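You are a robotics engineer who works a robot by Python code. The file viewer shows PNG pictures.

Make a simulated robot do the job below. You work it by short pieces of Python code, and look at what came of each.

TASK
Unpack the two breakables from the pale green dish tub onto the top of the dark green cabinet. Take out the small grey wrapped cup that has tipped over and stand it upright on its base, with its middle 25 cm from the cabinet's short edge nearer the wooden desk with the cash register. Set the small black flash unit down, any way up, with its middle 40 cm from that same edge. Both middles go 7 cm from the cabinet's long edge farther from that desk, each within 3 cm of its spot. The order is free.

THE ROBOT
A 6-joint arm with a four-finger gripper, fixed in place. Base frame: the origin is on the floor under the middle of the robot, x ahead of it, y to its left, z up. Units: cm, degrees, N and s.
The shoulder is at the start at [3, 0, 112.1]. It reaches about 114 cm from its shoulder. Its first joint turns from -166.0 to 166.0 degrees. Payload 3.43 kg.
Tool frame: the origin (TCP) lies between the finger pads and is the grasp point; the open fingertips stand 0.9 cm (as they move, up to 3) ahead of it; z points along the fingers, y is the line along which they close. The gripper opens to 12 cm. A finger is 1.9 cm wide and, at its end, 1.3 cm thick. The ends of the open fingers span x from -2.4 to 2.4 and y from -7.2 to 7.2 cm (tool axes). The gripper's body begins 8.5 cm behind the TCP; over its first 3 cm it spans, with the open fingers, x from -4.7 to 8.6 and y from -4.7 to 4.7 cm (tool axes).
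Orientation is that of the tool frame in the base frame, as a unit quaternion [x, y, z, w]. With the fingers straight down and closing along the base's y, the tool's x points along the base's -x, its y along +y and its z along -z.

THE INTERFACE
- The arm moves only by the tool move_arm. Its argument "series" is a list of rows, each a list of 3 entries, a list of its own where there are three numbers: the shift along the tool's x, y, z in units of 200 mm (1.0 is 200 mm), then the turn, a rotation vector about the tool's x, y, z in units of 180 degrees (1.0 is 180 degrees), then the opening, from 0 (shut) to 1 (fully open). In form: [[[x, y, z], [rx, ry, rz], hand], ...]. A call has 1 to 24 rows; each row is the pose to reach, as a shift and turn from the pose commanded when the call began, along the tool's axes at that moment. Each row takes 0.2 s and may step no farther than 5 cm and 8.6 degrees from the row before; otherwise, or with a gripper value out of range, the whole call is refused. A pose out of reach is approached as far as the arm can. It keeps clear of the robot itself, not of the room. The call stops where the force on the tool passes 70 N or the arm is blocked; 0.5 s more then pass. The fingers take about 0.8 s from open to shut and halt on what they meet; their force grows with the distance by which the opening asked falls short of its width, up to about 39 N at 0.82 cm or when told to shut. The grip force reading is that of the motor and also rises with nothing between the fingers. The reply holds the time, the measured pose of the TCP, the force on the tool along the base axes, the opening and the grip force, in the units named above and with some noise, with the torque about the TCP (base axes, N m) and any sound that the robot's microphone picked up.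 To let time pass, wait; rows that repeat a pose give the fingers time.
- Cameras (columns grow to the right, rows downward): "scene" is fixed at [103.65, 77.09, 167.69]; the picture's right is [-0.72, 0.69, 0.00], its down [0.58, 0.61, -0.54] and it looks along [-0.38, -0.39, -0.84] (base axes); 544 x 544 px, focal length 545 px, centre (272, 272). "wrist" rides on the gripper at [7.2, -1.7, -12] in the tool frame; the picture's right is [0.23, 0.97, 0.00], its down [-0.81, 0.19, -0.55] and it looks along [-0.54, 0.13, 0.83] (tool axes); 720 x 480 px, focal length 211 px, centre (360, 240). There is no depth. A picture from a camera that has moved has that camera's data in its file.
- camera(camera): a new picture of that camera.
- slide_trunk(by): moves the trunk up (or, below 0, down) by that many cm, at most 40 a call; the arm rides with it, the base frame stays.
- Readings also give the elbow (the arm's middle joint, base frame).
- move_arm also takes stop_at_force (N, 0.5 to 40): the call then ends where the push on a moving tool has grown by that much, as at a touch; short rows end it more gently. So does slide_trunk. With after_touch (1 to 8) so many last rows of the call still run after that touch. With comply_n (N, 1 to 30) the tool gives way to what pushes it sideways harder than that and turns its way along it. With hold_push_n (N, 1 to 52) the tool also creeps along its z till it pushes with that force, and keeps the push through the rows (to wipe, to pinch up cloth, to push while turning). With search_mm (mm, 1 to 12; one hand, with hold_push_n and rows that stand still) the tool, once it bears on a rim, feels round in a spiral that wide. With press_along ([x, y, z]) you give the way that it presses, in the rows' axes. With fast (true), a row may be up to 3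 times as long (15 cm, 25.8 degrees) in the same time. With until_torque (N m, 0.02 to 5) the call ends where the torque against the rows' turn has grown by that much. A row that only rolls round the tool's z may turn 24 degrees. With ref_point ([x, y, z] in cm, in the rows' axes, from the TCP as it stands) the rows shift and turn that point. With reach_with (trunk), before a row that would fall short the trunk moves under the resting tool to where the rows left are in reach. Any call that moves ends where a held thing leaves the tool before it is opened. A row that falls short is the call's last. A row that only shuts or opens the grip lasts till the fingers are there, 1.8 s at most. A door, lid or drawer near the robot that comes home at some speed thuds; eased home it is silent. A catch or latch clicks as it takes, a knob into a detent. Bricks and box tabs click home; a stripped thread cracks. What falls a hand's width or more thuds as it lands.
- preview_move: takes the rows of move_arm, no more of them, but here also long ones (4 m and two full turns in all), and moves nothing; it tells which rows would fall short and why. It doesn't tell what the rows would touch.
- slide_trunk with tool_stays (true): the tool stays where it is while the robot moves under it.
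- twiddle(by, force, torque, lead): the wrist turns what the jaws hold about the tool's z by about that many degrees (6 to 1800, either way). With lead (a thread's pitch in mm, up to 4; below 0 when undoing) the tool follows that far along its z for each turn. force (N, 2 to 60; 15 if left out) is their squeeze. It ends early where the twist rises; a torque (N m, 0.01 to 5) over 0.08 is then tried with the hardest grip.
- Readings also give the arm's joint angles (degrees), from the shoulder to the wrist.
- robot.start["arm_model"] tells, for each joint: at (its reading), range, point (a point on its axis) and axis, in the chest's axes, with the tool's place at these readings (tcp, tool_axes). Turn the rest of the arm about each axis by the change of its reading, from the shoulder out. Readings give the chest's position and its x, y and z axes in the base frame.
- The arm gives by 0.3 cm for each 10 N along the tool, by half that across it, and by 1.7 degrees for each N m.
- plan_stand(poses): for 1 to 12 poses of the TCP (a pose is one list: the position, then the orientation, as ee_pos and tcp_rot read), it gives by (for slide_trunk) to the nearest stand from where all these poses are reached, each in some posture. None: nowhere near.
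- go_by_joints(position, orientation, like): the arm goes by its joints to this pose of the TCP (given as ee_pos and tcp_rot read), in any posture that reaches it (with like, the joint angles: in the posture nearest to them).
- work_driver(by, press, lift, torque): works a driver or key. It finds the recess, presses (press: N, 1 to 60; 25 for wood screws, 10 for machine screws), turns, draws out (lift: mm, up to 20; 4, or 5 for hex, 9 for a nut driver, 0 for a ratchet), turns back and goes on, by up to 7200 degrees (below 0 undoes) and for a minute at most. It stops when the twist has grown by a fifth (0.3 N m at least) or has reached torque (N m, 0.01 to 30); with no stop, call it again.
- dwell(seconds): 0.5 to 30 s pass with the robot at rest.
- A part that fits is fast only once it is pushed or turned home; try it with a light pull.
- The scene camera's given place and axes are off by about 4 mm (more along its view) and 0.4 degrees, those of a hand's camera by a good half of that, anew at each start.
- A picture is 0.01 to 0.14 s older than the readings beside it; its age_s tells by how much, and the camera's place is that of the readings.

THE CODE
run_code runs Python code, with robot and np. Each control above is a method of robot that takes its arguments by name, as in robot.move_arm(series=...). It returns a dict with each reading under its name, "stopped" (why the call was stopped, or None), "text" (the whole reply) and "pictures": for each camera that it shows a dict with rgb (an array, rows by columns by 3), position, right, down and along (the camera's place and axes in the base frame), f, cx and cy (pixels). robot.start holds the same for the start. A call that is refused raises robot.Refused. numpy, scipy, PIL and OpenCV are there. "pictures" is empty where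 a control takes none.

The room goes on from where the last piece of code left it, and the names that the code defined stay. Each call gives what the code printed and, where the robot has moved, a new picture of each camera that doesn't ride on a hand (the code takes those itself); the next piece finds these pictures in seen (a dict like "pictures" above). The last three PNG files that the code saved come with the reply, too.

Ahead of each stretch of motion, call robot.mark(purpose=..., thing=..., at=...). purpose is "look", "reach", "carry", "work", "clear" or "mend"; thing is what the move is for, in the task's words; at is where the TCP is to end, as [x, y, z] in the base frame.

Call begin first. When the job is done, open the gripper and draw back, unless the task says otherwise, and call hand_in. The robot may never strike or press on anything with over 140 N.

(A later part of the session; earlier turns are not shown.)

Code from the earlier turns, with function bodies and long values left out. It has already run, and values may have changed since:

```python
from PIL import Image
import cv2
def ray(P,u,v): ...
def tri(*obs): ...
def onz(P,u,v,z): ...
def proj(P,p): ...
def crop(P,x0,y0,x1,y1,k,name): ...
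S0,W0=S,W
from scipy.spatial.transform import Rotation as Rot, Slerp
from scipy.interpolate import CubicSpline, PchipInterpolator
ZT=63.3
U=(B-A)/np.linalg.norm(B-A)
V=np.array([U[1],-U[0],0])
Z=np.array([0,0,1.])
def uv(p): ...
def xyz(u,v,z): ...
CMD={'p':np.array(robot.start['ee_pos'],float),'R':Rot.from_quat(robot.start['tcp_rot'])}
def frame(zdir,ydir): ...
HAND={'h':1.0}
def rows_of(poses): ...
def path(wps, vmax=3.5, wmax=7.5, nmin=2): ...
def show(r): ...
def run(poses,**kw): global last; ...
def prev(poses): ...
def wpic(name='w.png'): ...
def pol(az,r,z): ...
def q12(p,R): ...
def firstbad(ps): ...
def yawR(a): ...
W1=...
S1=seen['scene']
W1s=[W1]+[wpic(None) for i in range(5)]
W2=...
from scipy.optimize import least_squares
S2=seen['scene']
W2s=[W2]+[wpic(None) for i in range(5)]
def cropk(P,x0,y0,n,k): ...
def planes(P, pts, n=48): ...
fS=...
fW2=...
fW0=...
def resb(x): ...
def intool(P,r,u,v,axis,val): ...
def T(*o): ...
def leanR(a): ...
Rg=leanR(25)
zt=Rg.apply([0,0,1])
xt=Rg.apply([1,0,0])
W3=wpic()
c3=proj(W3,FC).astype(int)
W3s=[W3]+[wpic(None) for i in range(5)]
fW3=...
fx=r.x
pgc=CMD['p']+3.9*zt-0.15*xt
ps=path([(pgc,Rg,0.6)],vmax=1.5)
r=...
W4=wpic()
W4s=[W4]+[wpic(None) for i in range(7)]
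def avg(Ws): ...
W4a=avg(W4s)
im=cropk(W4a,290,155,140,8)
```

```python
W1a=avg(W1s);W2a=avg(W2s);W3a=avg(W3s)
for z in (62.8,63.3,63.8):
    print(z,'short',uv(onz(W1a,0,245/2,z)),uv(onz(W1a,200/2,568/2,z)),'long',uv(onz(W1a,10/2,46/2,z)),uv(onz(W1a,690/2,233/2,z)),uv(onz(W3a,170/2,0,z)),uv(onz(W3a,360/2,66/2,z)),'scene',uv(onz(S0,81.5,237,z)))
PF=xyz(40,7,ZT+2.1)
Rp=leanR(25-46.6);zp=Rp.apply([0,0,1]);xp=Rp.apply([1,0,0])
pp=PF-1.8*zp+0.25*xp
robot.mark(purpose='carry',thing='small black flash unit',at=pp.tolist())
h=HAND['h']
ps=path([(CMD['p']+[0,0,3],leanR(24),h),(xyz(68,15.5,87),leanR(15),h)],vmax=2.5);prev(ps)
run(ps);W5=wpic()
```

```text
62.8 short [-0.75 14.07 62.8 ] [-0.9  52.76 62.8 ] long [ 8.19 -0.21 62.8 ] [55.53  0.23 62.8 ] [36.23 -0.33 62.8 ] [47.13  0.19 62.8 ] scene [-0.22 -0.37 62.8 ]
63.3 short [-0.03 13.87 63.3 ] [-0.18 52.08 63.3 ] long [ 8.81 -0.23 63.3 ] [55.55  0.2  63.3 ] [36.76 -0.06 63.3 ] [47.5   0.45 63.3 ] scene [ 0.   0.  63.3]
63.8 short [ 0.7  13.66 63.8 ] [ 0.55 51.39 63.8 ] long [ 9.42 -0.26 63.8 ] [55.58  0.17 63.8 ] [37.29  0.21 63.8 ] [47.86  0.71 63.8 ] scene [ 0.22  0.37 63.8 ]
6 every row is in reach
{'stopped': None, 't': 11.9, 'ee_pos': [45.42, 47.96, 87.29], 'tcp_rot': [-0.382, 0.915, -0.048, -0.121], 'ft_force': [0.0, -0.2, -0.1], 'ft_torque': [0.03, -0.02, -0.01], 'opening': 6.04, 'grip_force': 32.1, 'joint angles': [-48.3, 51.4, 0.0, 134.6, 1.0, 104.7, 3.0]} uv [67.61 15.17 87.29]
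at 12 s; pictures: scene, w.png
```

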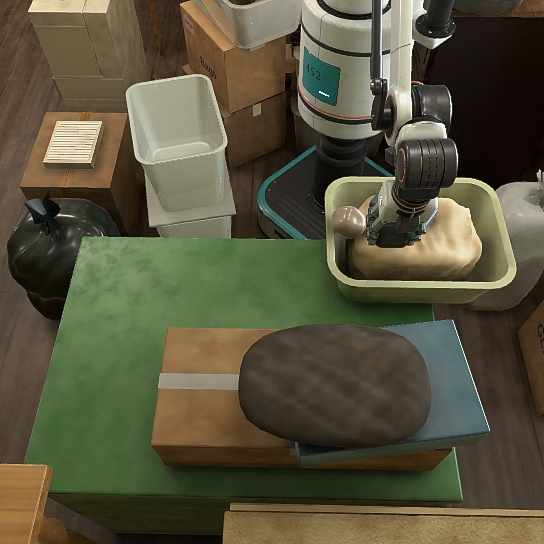

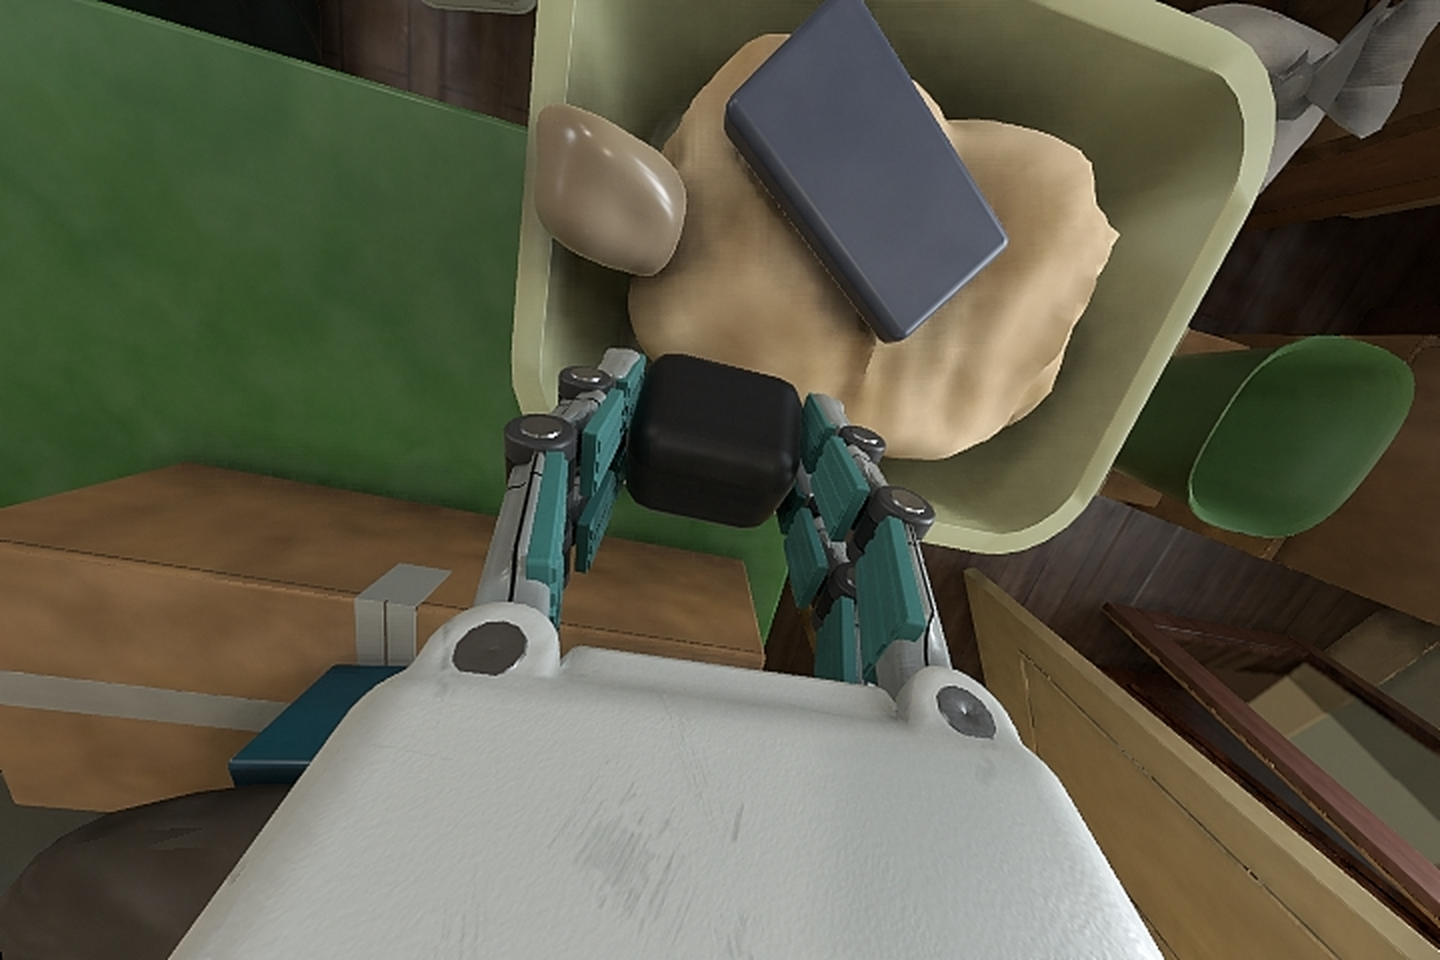

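```python
W5a=avg([W5]+[wpic(None) for i in range(7)]);S5=seen['scene']
rr=robot.camera(camera='wrist');print(rr['text'])
ps=path([(xyz(57,13.5,86.5),leanR(3),h),(xyz(47,9.5,80),leanR(-9),h)]);prev(ps)
if firstbad(ps) is None:
    run(ps);W6=wpic();W6a=avg([W6]+[wpic(None) for i in range(7)])
    CC=np.array([43.2,36.96,77.8])
    c=proj(W6a,CC).astype(int);Image.fromarray(cropk(W6a,c[0]-60,c[1]-60,120,8)).save('a.png')
    c=proj(W5a,CC).astype(int);Image.fromarray(cropk(W5a,c[0]-60,c[1]-60,120,8)).save('b.png')
```

```text
taken
9 every row is in reach
{'stopped': None, 't': 14.0, 'ee_pos': [56.14, 29.5, 80.27], 'tcp_rot': [-0.386, 0.919, 0.032, 0.073], 'ft_force': [-0.9, 0.6, 0.1], 'ft_torque': [-0.02, -0.01, 0.01], 'opening': 6.04, 'grip_force': 32.7, 'joint angles': [-27.8, 48.5, 0.0, 156.1, 2.9, 81.0, -18.0]} uv [47.02  9.54 80.27]
at 14 s; pictures: scene, w.png, a.png, b.png
```

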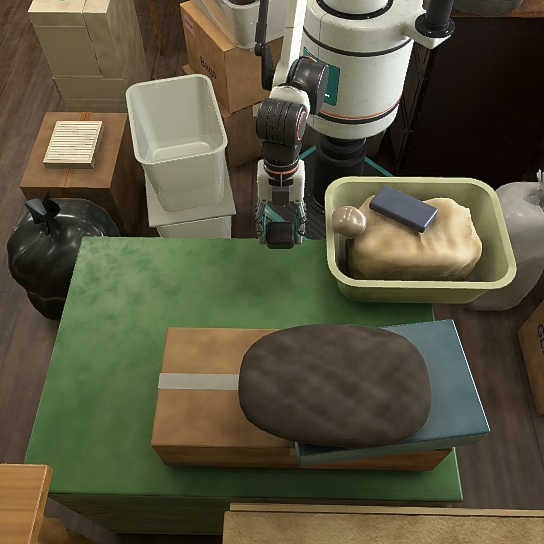

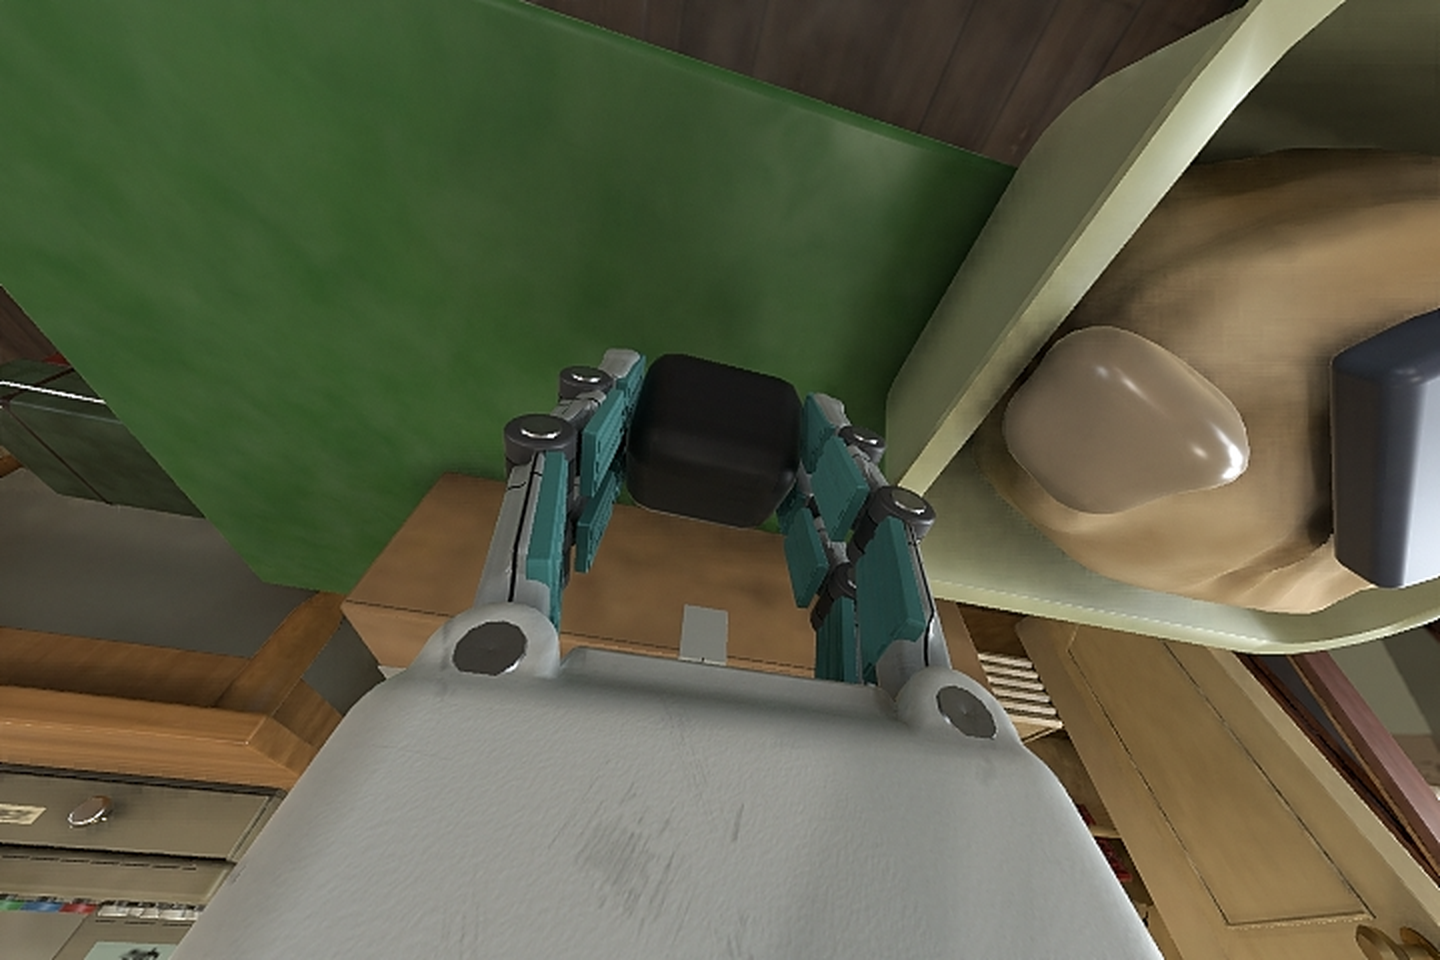

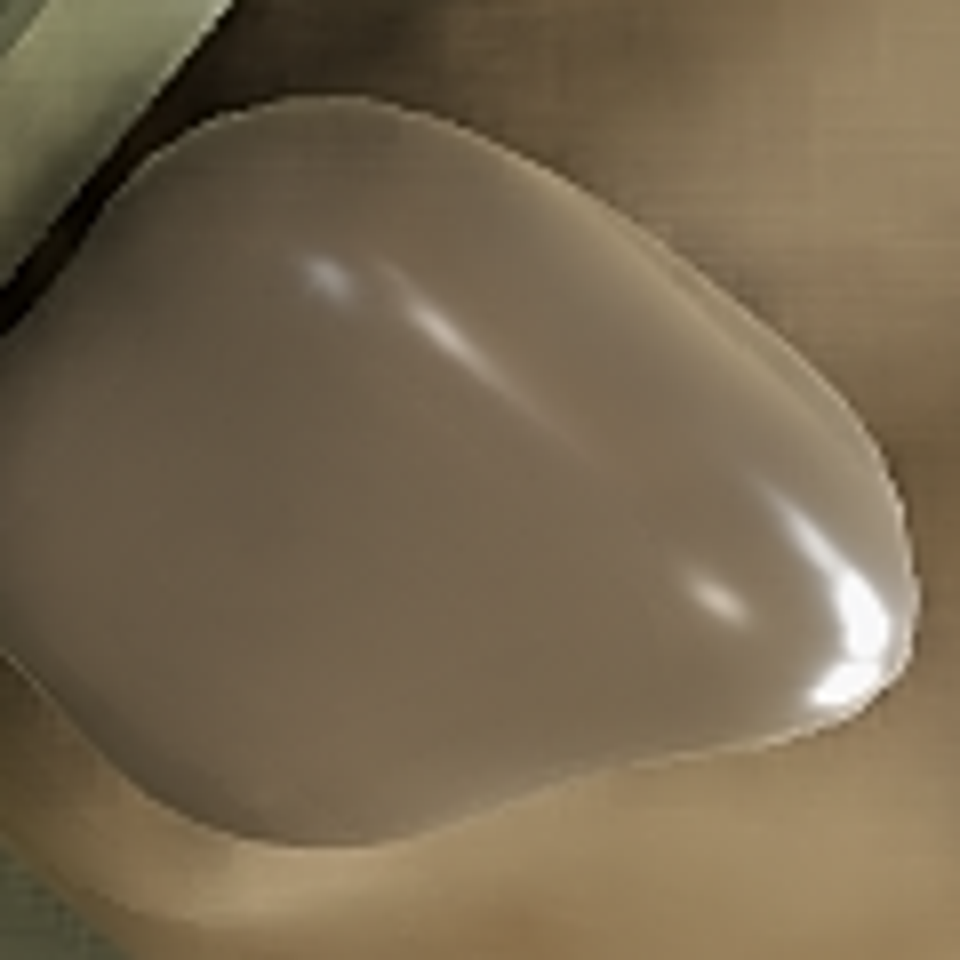

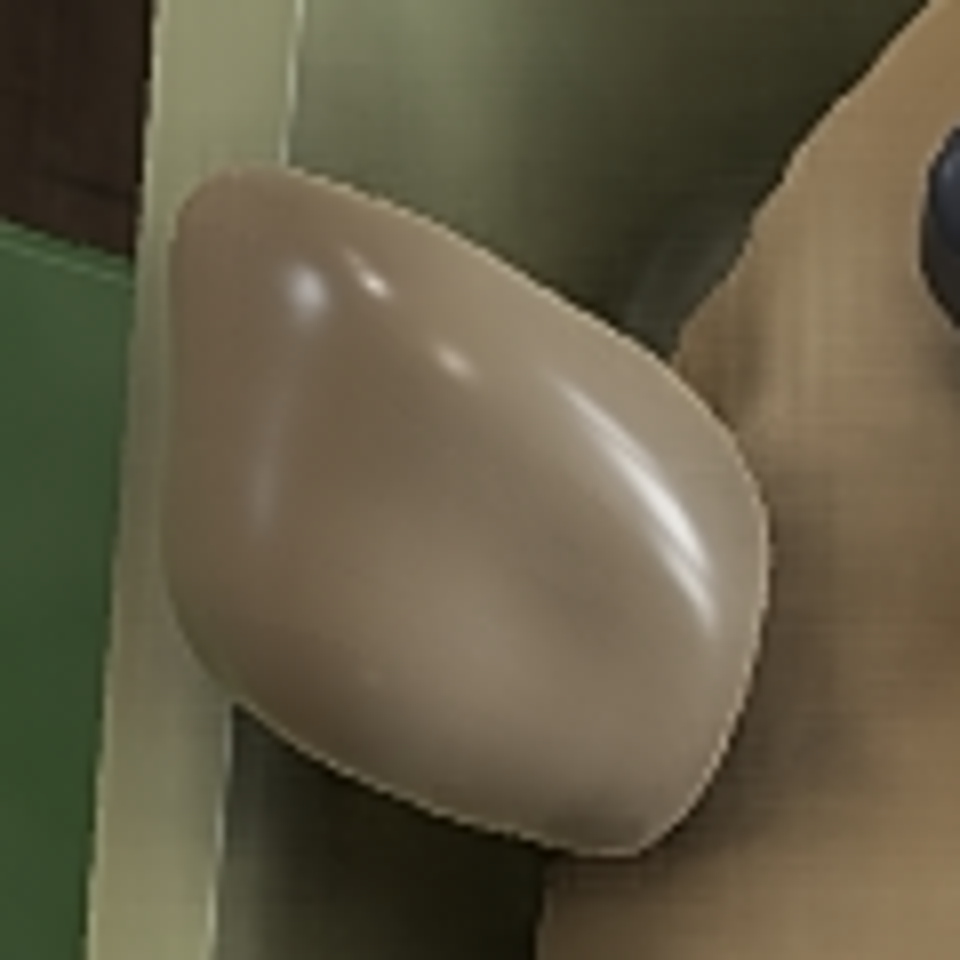

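```python
S6=seen['scene'];r6=last
err=np.array(last['ee_pos'])-CMD['p'];print(err,uv(pp))
ps=path([(pp+[0,0,6]-err,leanR(-19),h),(pp+[0,0,1.2]-err,Rp,h)]);prev(ps+[(pp+[0,0,-1]-err,Rp,h)])
def q124(p,R,tz=0):
    w=np.array(p)-R.apply([0,0,24.3])-np.array([3,0,112.0+tz]);r=np.hypot(w[0],w[1]);d=np.hypot(r,w[2])
    a=np.degrees(np.arccos((41.6**2+d*d-46.35**2)/(2*41.6*d)))
    return np.degrees(np.arctan2(w[1],w[0])),90-a-np.degrees(np.arctan2(w[2],r))
print(last['elbow'],last['trunk travel left (down, up)'])
```

```text
[0.01 0.04 0.27] [40.    6.1  66.98]
7 would fall short: row 4, 5, 6, 7 (row 4: joint 3 at its end (1 is at the shoulder); short by 2.1 cm and 2.0 degrees; no clear posture reaches the last pose from here; it does with the tool turned by [-1.0, 14.0, 4.0] degrees about the base axes; with reach_with the robot looks for a place from which the rows are in reach)
[30.31, 14.7, 139.42] [-10.8, 43.2]
at 14 s; pictures: scene
```

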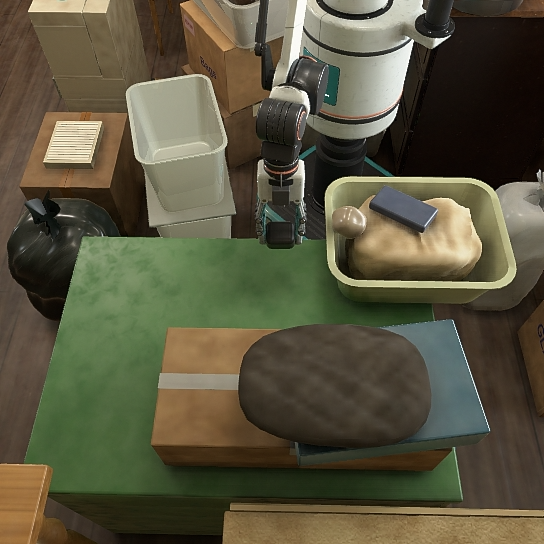

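```python
Sa=avg([S0,S1,S2,S6]+[robot.camera(camera='scene')['pictures']['scene'] for i in range(6)])
def virt(P,C,half=5.5,n=440,up=None):
    o=np.array(P['position'],float);al=C-o;D=np.linalg.norm(al);al/=D
    up=V if up is None else up
    rt=np.cross(al,up);rt/=np.linalg.norm(rt);dn=np.cross(al,rt)
    f=n/2/half*D
    g=(np.arange(n)+0.5-n/2)/f;X,Y=np.meshgrid(g,g)
    pts=o+al+X[...,None]*rt+Y[...,None]*dn;m=(proj(P,pts)-0.5).astype(np.float32)
    rgb=cv2.remap(P['rgb'],m[...,0],m[...,1],cv2.INTER_CUBIC)
    H_,W_=P['rgb'].shape[:2]
    return dict(rgb=rgb,position=o,right=rt,down=dn,along=al,f=f,cx=n/2,cy=n/2,valid=(m[...,0]>1)&(m[...,1]>1)&(m[...,0]<W_-2)&(m[...,1]<H_-2))
views={'S':Sa,'W0':W0,'W1':W1a,'W2':W2a,'W3':W3a,'W4':W4a,'W5':W5a,'W6':W6a}
VV={k:virt(P,CC) for k,P in views.items()}
def sheet(ims,name,cols=4):
    ims=list(ims)
    while len(ims)%cols: ims.append(np.zeros_like(ims[0]))
    Image.fromarray(np.vstack([np.hstack(ims[i:i+cols]) for i in range(0,len(ims),cols)])).save(name)
def lab(im,t):
    im=im.copy();cv2.putText(im,t,(5,18),0,0.55,(255,255,0),1);return im
def duv(d): return np.array([d@U,d@V,d[2]])
sheet([lab(v['rgb'],k+str(duv(-v['along']))) for k,v in VV.items()],'a.png')
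```

```text
at 14 s; pictures: a.png
```

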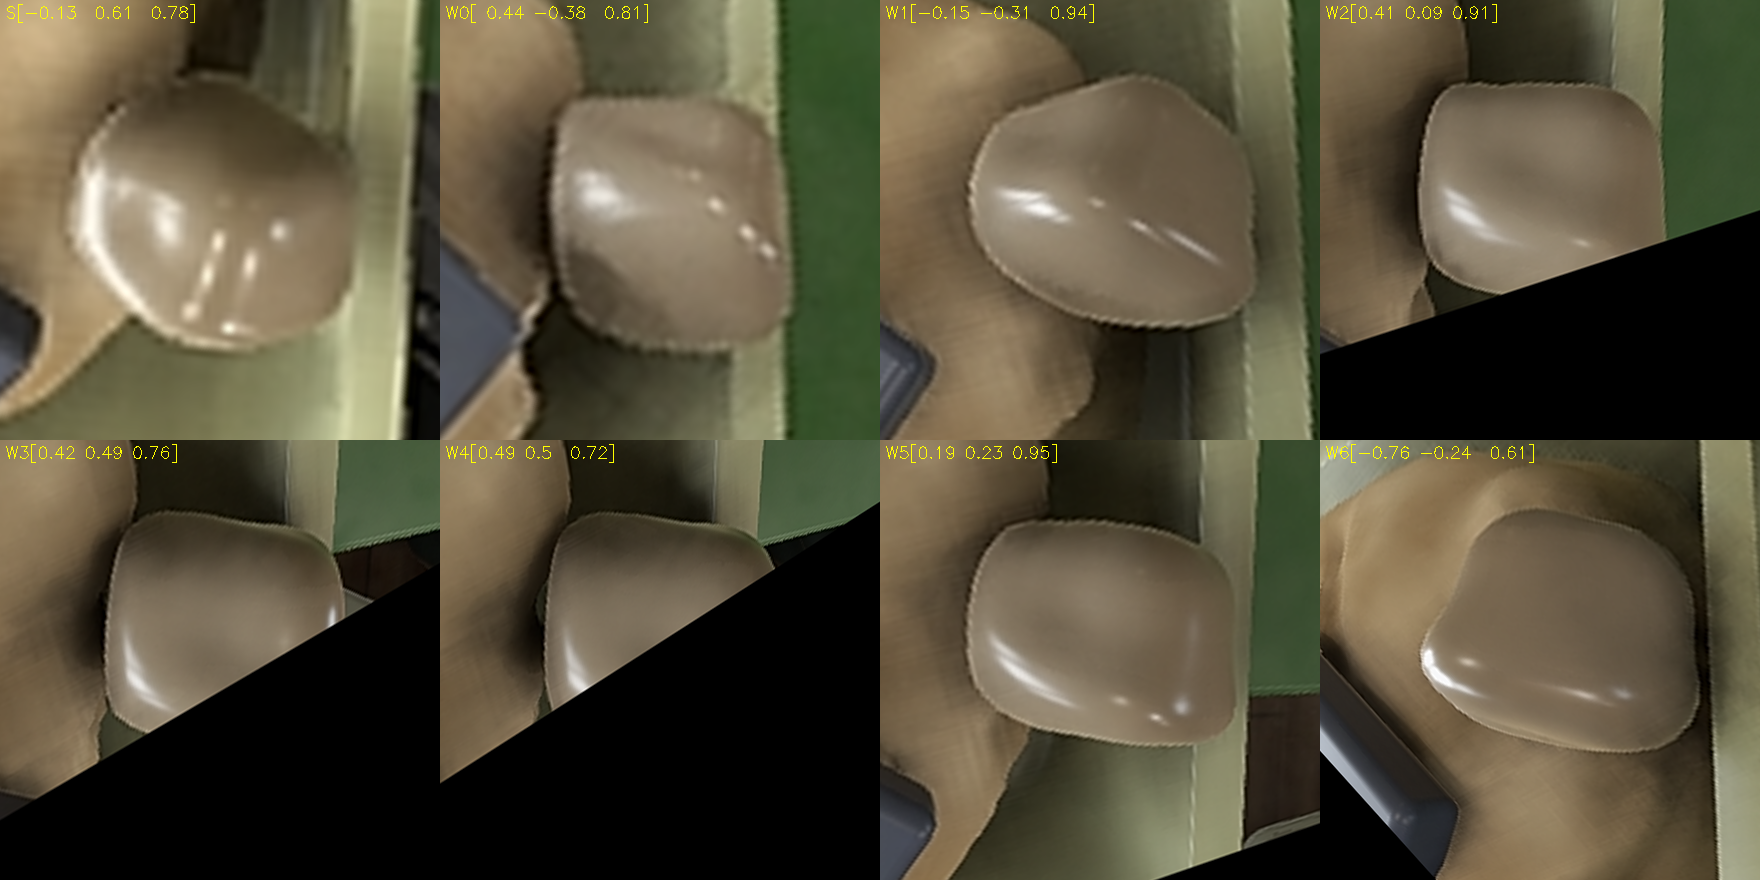

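```python
from scipy.ndimage import map_coordinates, gaussian_filter, gaussian_filter1d
prior={
'S':[(200,79),(150,85),(112,108),(85,145),(72,190),(72,240),(95,280),(135,317),(175,341),(225,349),(280,340),(325,320),(348,290),(355,230),(352,165),(330,135),(285,104),(240,83)],
'W0':[(a-440,b) for a,b in[(600,96),(570,105),(558,140),(552,200),(554,260),(566,305),(600,337),(660,348),(740,347),(775,328),(792,285),(788,220),(778,150),(758,115),(720,100),(660,97)]],
'W1':[(a-880,b) for a,b in[(1135,75),(1090,85),(1040,104),(1000,122),(978,158),(970,200),(982,245),(1020,284),(1080,312),(1160,326),(1220,320),(1248,300),(1256,270),(1253,200),(1245,155),(1215,122),(1175,88)]],
'W2':[(a-1320,b) for a,b in[(1550,85),(1465,84),(1440,93),(1426,130),(1420,190),(1423,245),(1440,272),(1500,294),(1590,300),(1660,290),(1666,235),(1662,170),(1653,120),(1625,92),(1590,85)]],
'W3':[(a,b-440) for a,b in[(175,512),(135,520),(117,548),(108,610),(105,680),(113,714),(140,733),(230,750),(330,730),(345,615),(338,565),(315,538),(280,526),(230,518)]],
'W4':[(a-440,b-440) for a,b in[(615,513),(578,520),(558,550),(548,610),(545,670),(552,708),(580,733),(670,750),(770,730),(785,615),(774,568),(755,540),(720,528),(670,520)]],
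'W5':[(a-880,b-440) for a,b in[(1075,520),(1020,524),(992,542),(975,580),(968,630),(974,680),(1000,711),(1060,730),(1130,742),(1190,745),(1222,735),(1236,705),(1235,640),(1230,585),(1205,550),(1150,528)]],
'W6':[(a-1320,b-440) for a,b in[(1540,509),(1500,516),(1473,542),(1455,590),(1430,630),(1421,660),(1435,690),(1480,722),(1550,742),(1630,751),(1675,740),(1698,700),(1696,630),(1685,578),(1655,541),(1600,518)]]}
def trace(v,pr,band=7,n=180):
    pr=np.array(pr,float)-220;a=np.arctan2(pr[:,1],pr[:,0])%(2*np.pi);o=np.argsort(a);r=np.hypot(*pr.T)
    th=np.linspace(0,2*np.pi,n,endpoint=False)
    r0=CubicSpline(np.r_[a[o],a[o][0]+2*np.pi],np.r_[r[o],r[o][0]],bc_type='periodic')(th)
    d=np.arange(-band,band+.1,0.5);Rr=r0[:,None]+d
    im=cv2.cvtColor(v['rgb'],cv2.COLOR_RGB2LAB).astype(float)*[1,2,2]
    def smp(R): return np.stack([map_coordinates(gaussian_filter(im[...,c],1.2),[219.5+R*np.sin(th)[:,None],219.5+R*np.cos(th)[:,None]],order=1) for c in range(3)],-1)
    g=np.linalg.norm(smp(Rr+1.5)-smp(Rr-1.5),axis=-1);g=gaussian_filter1d(g,1.5,axis=0,mode='wrap')*np.exp(-d**2/(2*5**2))
    rr=r0+gaussian_filter1d(d[g.argmax(1)],1.5,mode='wrap')
    pts=np.stack([220+rr*np.cos(th),220+rr*np.sin(th)],1)
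    ok=cv2.erode(v['valid'].astype(np.uint8),np.ones((19,19)))[pts[:,1].astype(int),pts[:,0].astype(int)]>0
    return pts,ok
SIL={k:trace(VV[k],prior[k]) for k in VV}
def drawsil(k):
    im=VV[k]['rgb'].copy()
    for p in SIL[k][0][SIL[k][1]][::2]: cv2.circle(im,tuple(int(x) for x in p),1,(255,0,0),-1)
    return lab(im,k)
sheet([drawsil(k) for k in VV],'a.png')
def cupplanes(k):
    pts,ok=SIL[k];N,d,tp=planes(VV[k],pts,60)
    okk=np.array([ok[np.argmin(np.linalg.norm(pts-t,axis=1))] for t in tp])
    return N[okk],d[okk]
CP={k:cupplanes(k) for k in VV}
def sup_se(n,a,e1,e2):
    # support of superellipsoid, exponents p(xy)=e2,p(z)=e1
    q1=e1/(e1-1);q2=e2/(e2-1);m=np.abs(n*a)+1e-9
    return ((m[:,0]**q2+m[:,1]**q2)**(q1/q2)+m[:,2]**q1)**(1/q1)
def resc(x):
    R=Rot.from_rotvec(x[3:6]).as_matrix();out=[]
    for i,(k,(N,d)) in enumerate(CP.items()):
        off=x[11+3*i:14+3*i]
        out.append(N@(x[:3]+off)+sup_se(N@R,x[6:9],x[9],x[10])-d);out.append(off*(0.3 if k=='S' else 0.8))
    return np.concatenate(out)
rng=np.random.default_rng(0);sols=[]
for t in range(16):
    x0=np.r_[CC,Rot.random(random_state=t).as_rotvec(),3,3,3,3.5,3,np.zeros(3*len(CP))]
    lb=np.full(len(x0),-np.inf);lb[9:11]=1.5;ub=np.full(len(x0),np.inf);ub[9:11]=20
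    r=least_squares(resc,x0,bounds=(lb,ub));sols.append((r.cost,r.x))
for cst,x in sorted(sols,key=lambda s:s[0]):
    R=Rot.from_rotvec(x[3:6]).as_matrix();print(round(cst,2),uv(x[:3]),x[6:11],[duv(R[:,i]) for i in range(3)])
```

```text
2.82 [61.08  6.23 77.4 ] [3.51 3.16 3.59 2.44 1.5 ] [array([ 0.35,  0.65, -0.67]), array([ 0.6 , -0.71, -0.38]), array([0.72, 0.27, 0.64])]
2.82 [61.08  6.23 77.4 ] [3.51 3.16 3.59 2.44 1.5 ] [array([-0.35, -0.65,  0.67]), array([-0.6 ,  0.71,  0.38]), array([0.72, 0.27, 0.64])]
2.89 [60.98  6.23 77.18] [3.32 2.66 2.78 4.76 2.65] [array([-0.59, -0.31, -0.74]), array([-0.28,  0.94, -0.18]), array([-0.76, -0.1 ,  0.64])]
2.89 [60.98  6.23 77.18] [2.66 3.32 2.78 4.76 2.65] [array([-0.28,  0.94, -0.18]), array([0.59, 0.31, 0.74]), array([-0.76, -0.1 ,  0.64])]
2.89 [60.98  6.23 77.18] [2.66 3.32 2.78 4.76 2.65] [array([ 0.28, -0.94,  0.18]), array([-0.59, -0.31, -0.74]), array([-0.76, -0.1 ,  0.64])]
3.27 [60.96  6.25 77.23] [3.29 3.72 2.7  3.24 1.5 ] [array([ 0.27, -0.16, -0.95]), array([0.93, 0.31, 0.21]), array([-0.26,  0.94, -0.23])]
3.27 [60.96  6.25 77.23] [3.72 3.29 2.7  3.24 1.5 ] [array([0.93, 0.31, 0.21]), array([ 0.27, -0.16, -0.95]), array([ 0.26, -0.94,  0.23])]
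3.31 [60.99  6.25 77.19] [2.6  2.96 3.38 3.01 3.97] [array([-0.24,  0.96, -0.17]), array([ 0.77,  0.08, -0.63]), array([0.59, 0.28, 0.76])]
3.31 [60.99  6.25 77.19] [2.96 2.6  3.38 3.01 3.97] [array([-0.77, -0.08,  0.63]), array([ 0.24, -0.96,  0.17]), array([-0.59, -0.28, -0.76])]
3.31 [60.99  6.25 77.19] [2.6  2.96 3.38 3.01 3.97] [array([ 0.24, -0.96,  0.17]), array([-0.77, -0.08,  0.63]), array([0.59, 0.28, 0.76])]
3.35 [60.97  6.26 77.25] [2.98 3.17 2.67 3.18 4.1 ] [array([-0.78, -0.12,  0.61]), array([0.56, 0.3 , 0.77]), array([ 0.27, -0.95,  0.17])]
3.35 [60.97  6.26 77.25] [2.98 3.17 2.67 3.18 4.1 ] [array([ 0.78,  0.12, -0.61]), array([-0.56, -0.3 , -0.77]), array([ 0.27, -0.95,  0.17])]
3.35 [60.97  6.26 77.25] [3.17 2.98 2.67 3.18 4.1 ] [array([-0.56, -0.3 , -0.77]), array([ 0.78,  0.12, -0.61]), array([-0.27,  0.95, -0.17])]
3.35 [60.97  6.26 77.25] [2.98 3.17 2.67 3.18 4.1 ] [array([-0.78, -0.12,  0.61]), array([0.56, 0.3 , 0.77]), array([ 0.27, -0.95,  0.17])]
3.5 [61.05  6.25 77.19] [2.76 2.4  3.87 2.03 6.88] [array([-0.27,  0.94, -0.2 ]), array([ 0.43, -0.06, -0.9 ]), array([0.86, 0.33, 0.39])]
4.55 [61.1   6.24 77.45] [3.24 4.01 3.81 1.53 1.75] [array([-0.52,  0.78,  0.35]), array([-0.84, -0.41, -0.35]), array([ 0.12,  0.48, -0.87])]
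at 14 s; pictures: a.png
```

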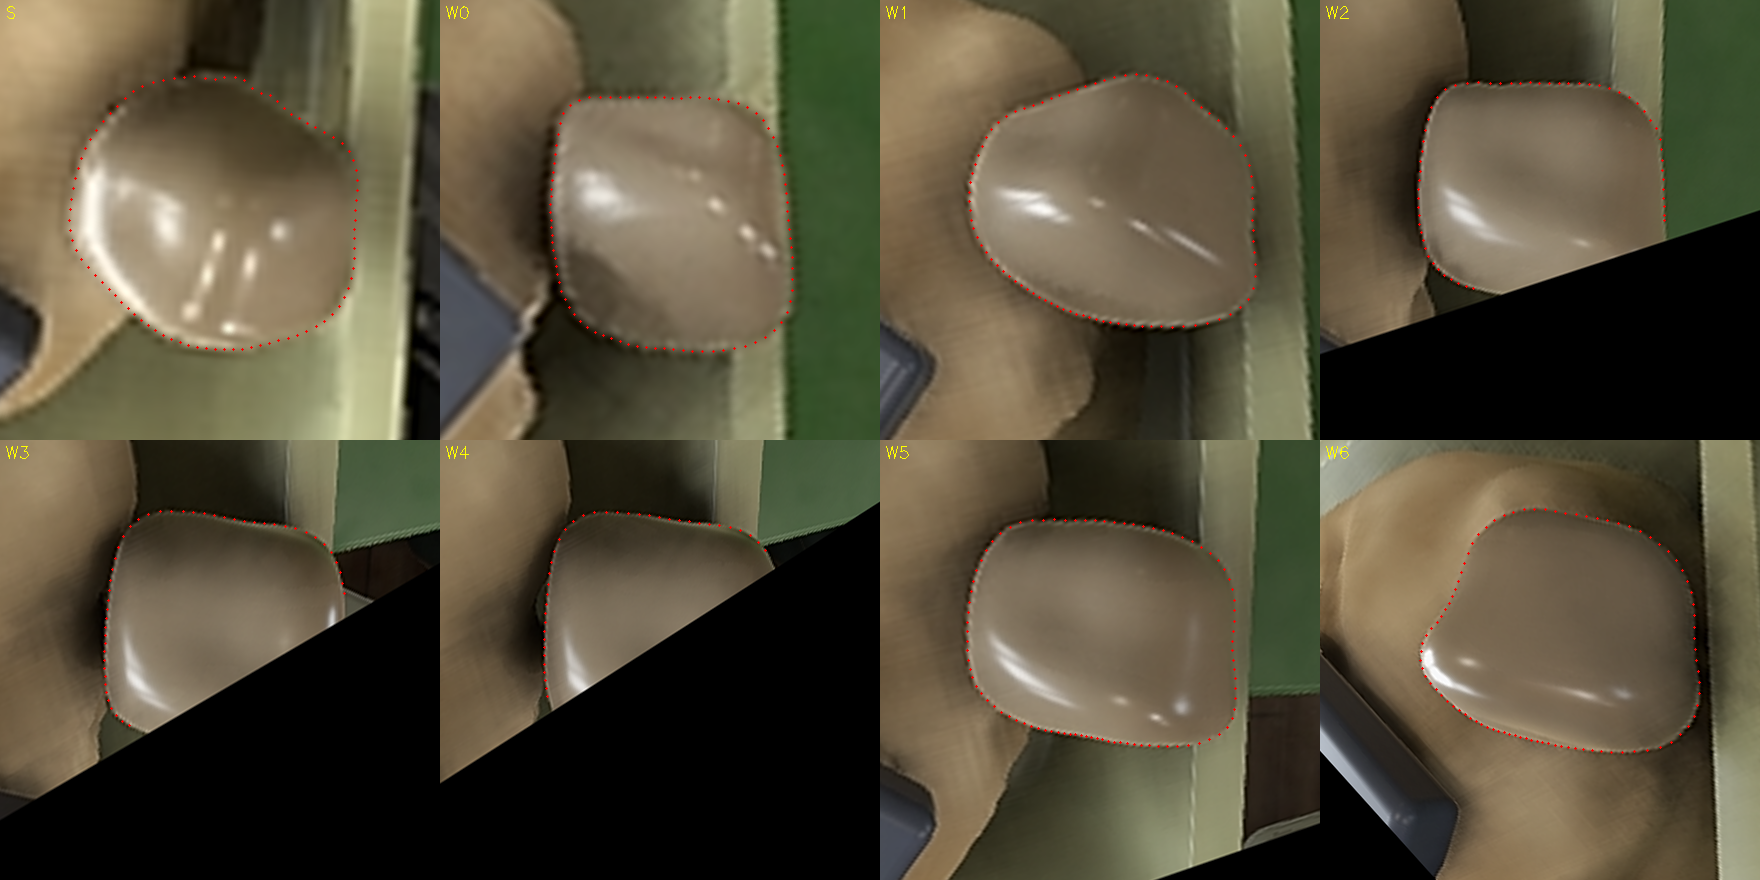

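```python
Yaw=lambda a:Rot.from_rotvec([0,0,np.radians(a)])
Rp=Yaw(75)*leanR(25-46.6);zp=Rp.apply([0,0,1]);xp=Rp.apply([1,0,0])
pp=PF-1.8*zp+0.25*xp
robot.mark(purpose='carry',thing='small black flash unit',at=pp.tolist())
ps=path([(pp+[0,0,4]-err,Yaw(68)*leanR(-20.5),h),(pp+[0,0,1.3]-err,Rp,h)]);prev(ps+[(pp+[0,0,-1]-err,Rp,h)])
if firstbad(ps+[(pp+[0,0,-1]-err,Rp,h)]) is None:
    run(ps);W7=wpic();W7a=avg([W7]+[wpic(None) for i in range(7)])
    VV['W7']=virt(W7a,CC);Image.fromarray(virt(W7a,CC,up=Z,n=880)['rgb']).save('a.png')
```

```text
13 every row is in reach
{'stopped': None, 't': 17.0, 'ee_pos': [59.68, 21.76, 68.15], 'tcp_rot': [0.852, -0.489, -0.161, -0.092], 'ft_force': [-0.4, 0.5, -0.7], 'ft_torque': [-0.03, -0.03, 0.01], 'opening': 6.04, 'grip_force': 32.2, 'joint angles': [-13.0, 68.9, 0.0, 159.2, 20.5, 96.2, -106.3]} uv [39.07  6.51 68.15]
at 17 s; pictures: scene, w.png, a.png
```

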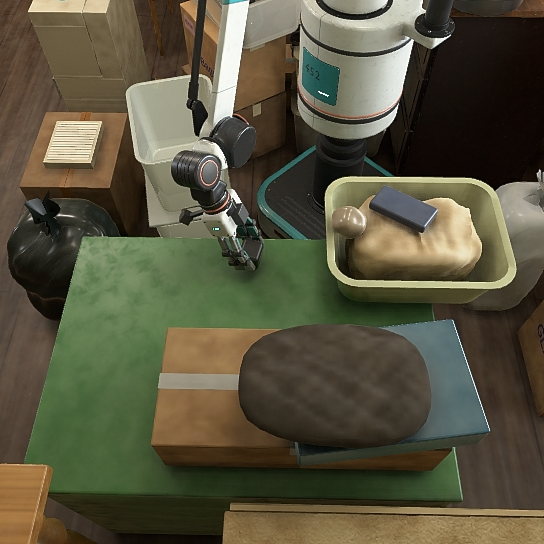

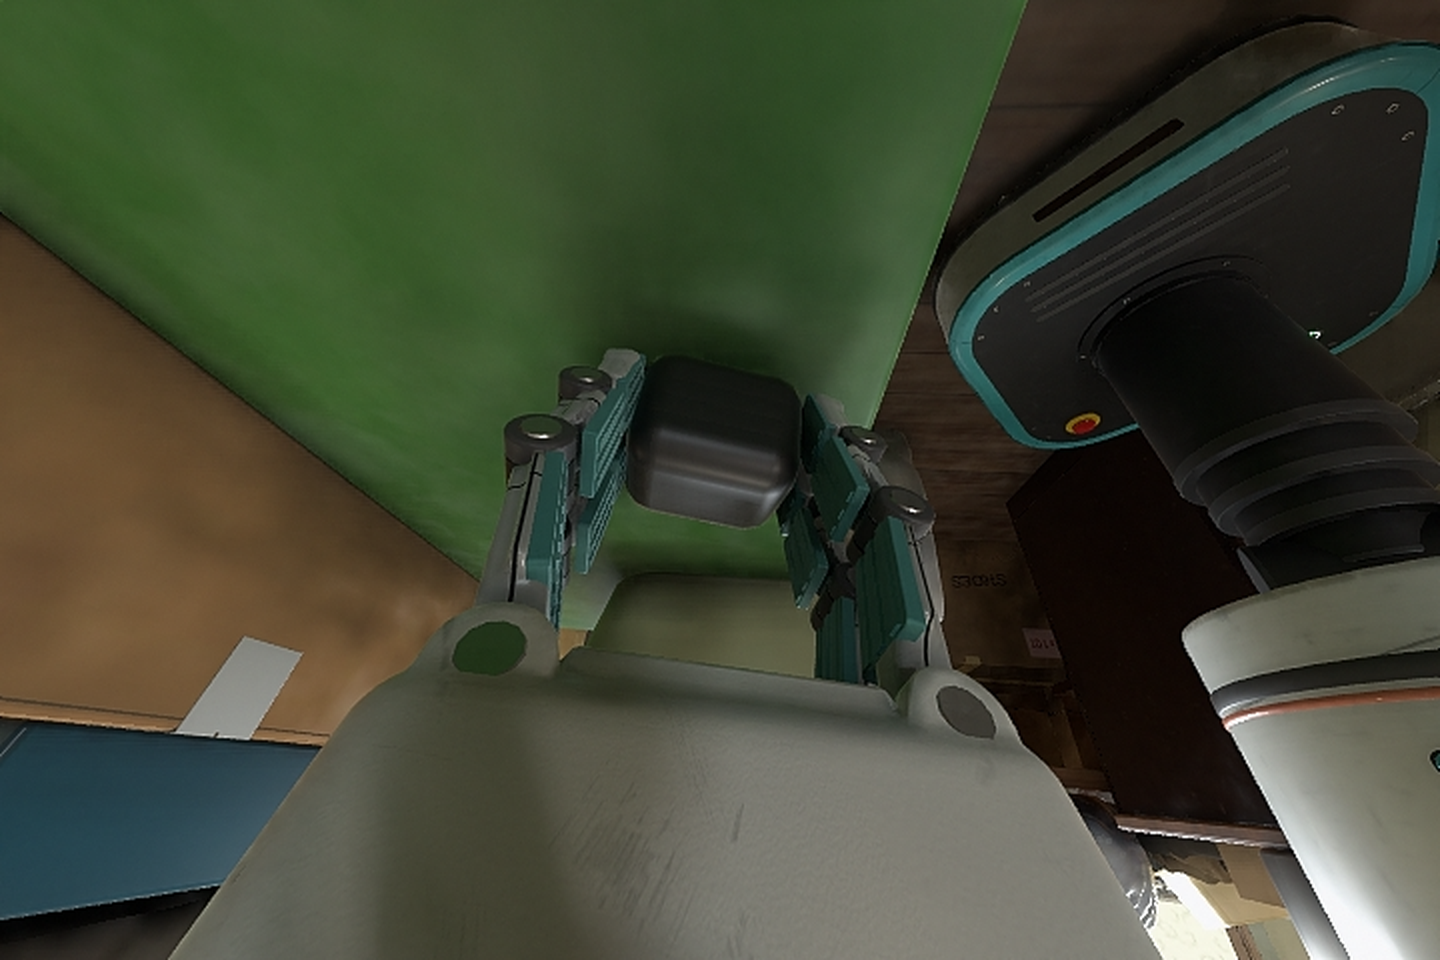

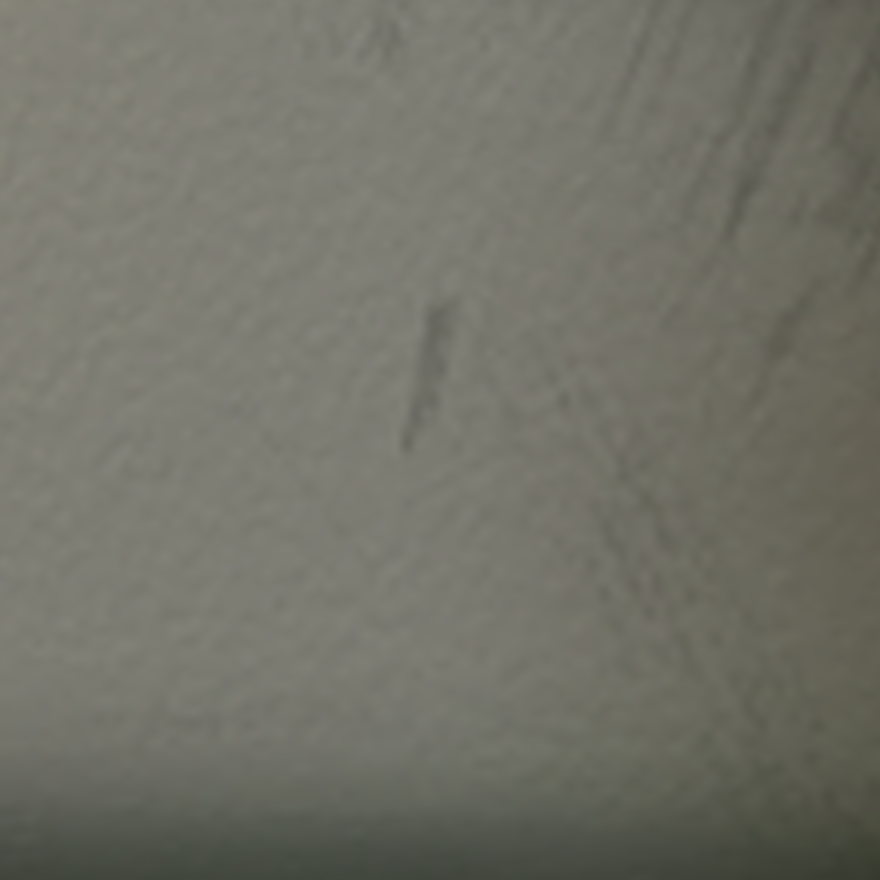

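```python
del VV['W7']
print(uv(onz(W7a,1026/2,2/2,ZT)),uv(onz(W7a,876/2,420/2,ZT)),uv(onz(W7a,0,213/2,ZT)),uv(onz(W7a,470/2,575/2,ZT)))
p=CMD['p'].copy()
r=run([(p+[0,0,-d],Rp,h) for d in np.r_[0.35,0.65,np.arange(0.85,2.3,0.2)]],stop_at_force=3)
W8=wpic()
```

```text
[29.55  0.3  63.3 ] [41.65  0.27 63.3 ] [33.04 30.63 63.3 ] [63.05 30.92 63.3 ]
{'stopped': "stopped in row 4: the force on the tool changed by as much as was asked; the commanded pose now lies on the row's line, as far along as the tool got", 't': 18.2, 'ee_pos': [59.81, 21.85, 67.63], 'tcp_rot': [0.852, -0.489, -0.161, -0.092], 'ft_force': [0.6, -0.4, -0.7], 'ft_torque': [-0.03, -0.03, 0.01], 'opening': 6.04, 'grip_force': 32.4, 'joint angles': [-13.0, 69.6, 0.0, 159.5, 20.6, 96.1, -106.2]} uv [39.04  6.66 67.63]
at 18 s; pictures: scene, w.png
```

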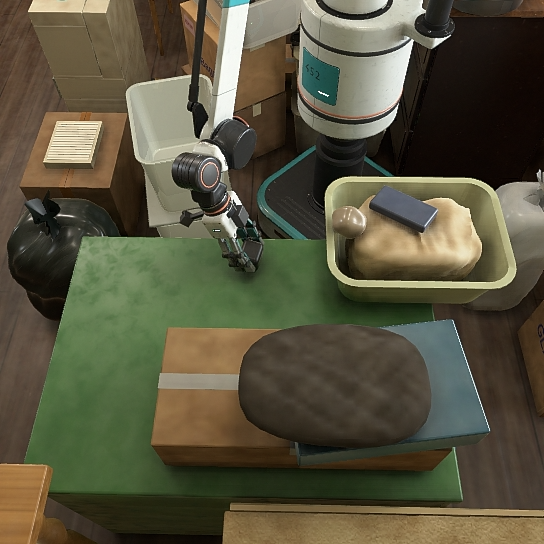

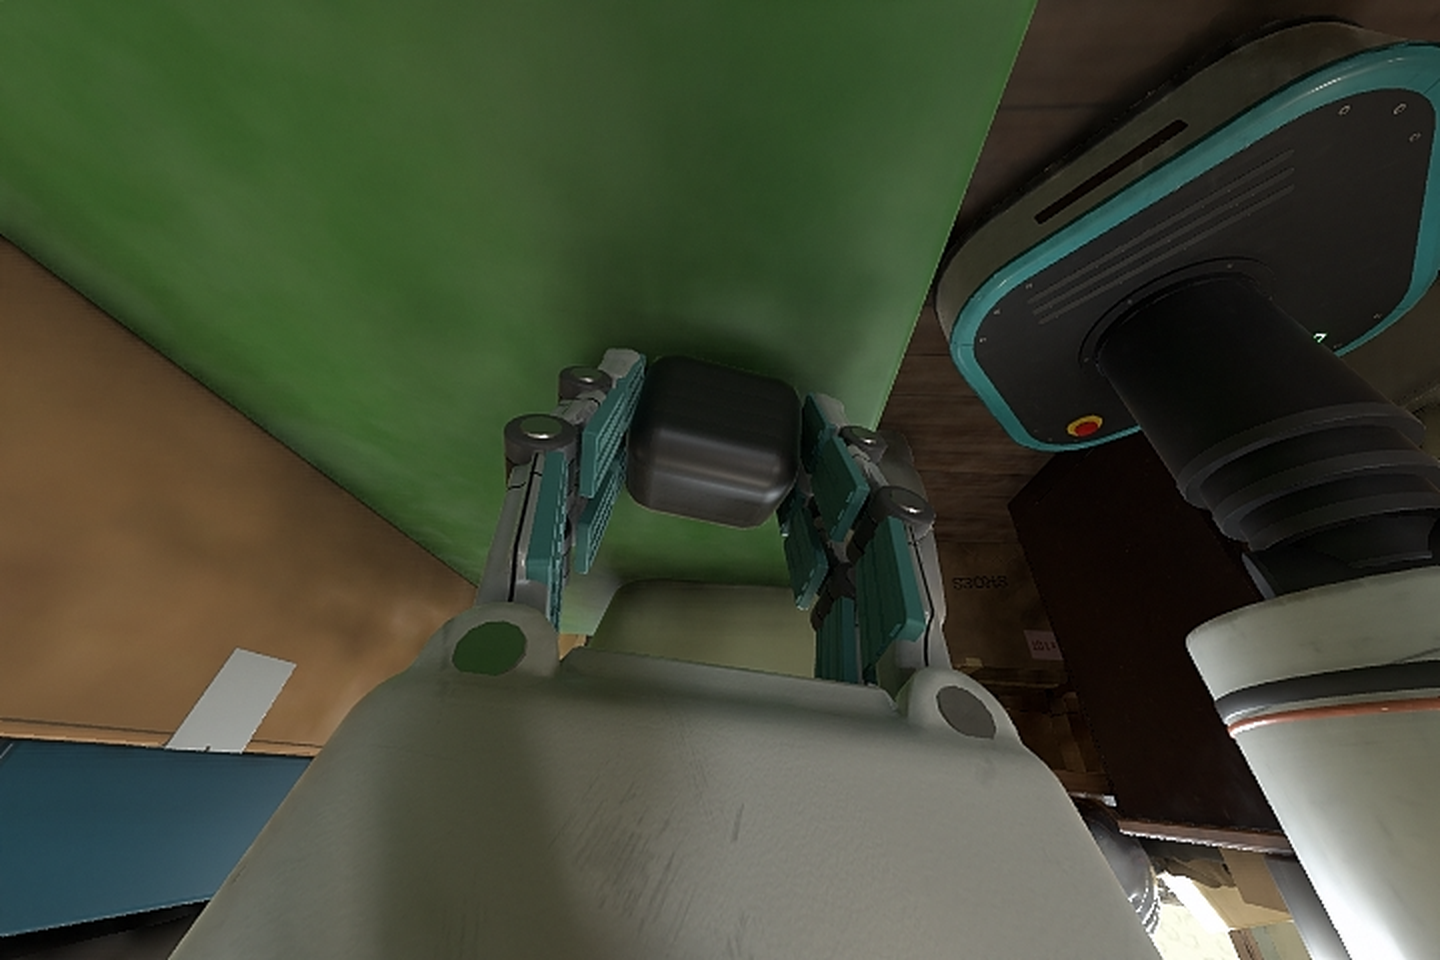

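```python
print(last['text'])
CMD['R']=Rp
p=CMD['p'].copy()
r=run([(p+[0,0,-0.15],Rp,h)])
```

```text
t: 18.2
ee_pos: [59.81, 21.85, 67.63]
tcp_rot: [0.852, -0.489, -0.161, -0.092]
ft_force: [0.6, -0.4, -0.7]
ft_torque: [-0.03, -0.03, 0.01]
opening: 6.04
grip_force: 32.4
joint angles: [-13.0, 69.6, 0.0, 159.5, 20.6, 96.1, -106.2]
elbow: [40.91, 9.12, 126.6]
joints allow a turn about the tool's z of: [270.0, -60.0]
trunk travel left (down, up): [-10.8, 43.2]
chest position: [0.39, 0.13, 112.07]
chest axes: [[1.0, 0.0, -0.0037], [0.0, 1.0, -0.0015], [0.0037, 0.0015, 1.0]]
stopped in row 4: the force on the tool changed by as much as was asked; the commanded pose now lies on the row's line, as far along as the tool got
{'stopped': None, 't': 18.6, 'ee_pos': [59.69, 21.78, 67.61], 'tcp_rot': [0.852, -0.489, -0.164, -0.093], 'ft_force': [-1.1, 0.2, 1.8], 'ft_torque': [0.09, -0.02, 0.02], 'opening': 6.04, 'grip_force': 32.9, 'joint angles': [-13.0, 69.7, 0.0, 159.4, 20.7, 96.1, -106.2]} uv [39.08  6.53 67.61]
at 19 s; pictures: scene
```

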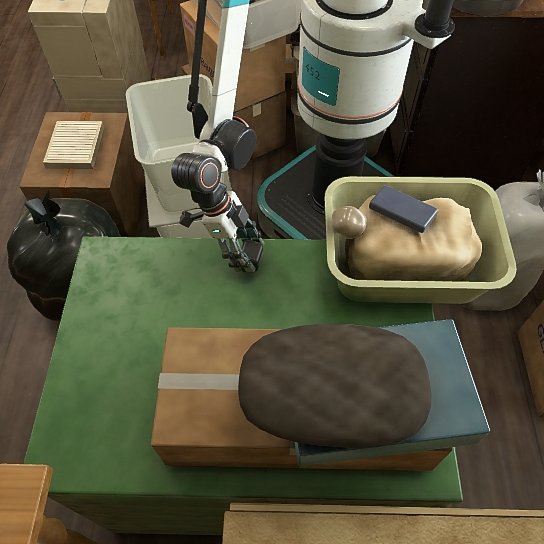

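```python
p=CMD['p'].copy()
robot.mark(purpose='clear',thing='small black flash unit',at=xyz(42,7,78.5).tolist())
run([(p+[0,0,0.05],Rp,0.72)])
Rw=Yaw(88)*leanR(-24)
ps=path([(p+[0,0,5],Rp,0.75),(xyz(42,7,78.5),Rw,0.75)]);prev(ps)
run(ps);W9=wpic();W9a=avg([W9]+[wpic(None) for i in range(7)])
Image.fromarray(virt(W9a,CC,up=Z,n=880)['rgb']).save('a.png')
```

```text
{'stopped': None, 't': 19.4, 'ee_pos': [59.69, 21.93, 67.62], 'tcp_rot': [0.852, -0.489, -0.164, -0.093], 'ft_force': [0.6, -0.9, -1.1], 'ft_torque': [-0.01, 0.01, 0.03], 'opening': 8.65, 'grip_force': 0.1, 'joint angles': [-13.0, 69.9, 0.0, 159.4, 20.7, 96.2, -106.2]} uv [39.18  6.64 67.62]
5 every row is in reach
{'stopped': None, 't': 20.8, 'ee_pos': [57.77, 24.02, 78.69], 'tcp_rot': [0.898, -0.388, -0.19, -0.082], 'ft_force': [-0.1, -0.1, -0.5], 'ft_torque': [-0.03, -0.02, -0.01], 'opening': 8.96, 'grip_force': 0.1, 'joint angles': [-15.3, 56.9, 0.0, 151.1, 21.4, 100.8, -116.0]} uv [42.02  6.78 78.69]
at 21 s; pictures: scene, w.png, a.png
```

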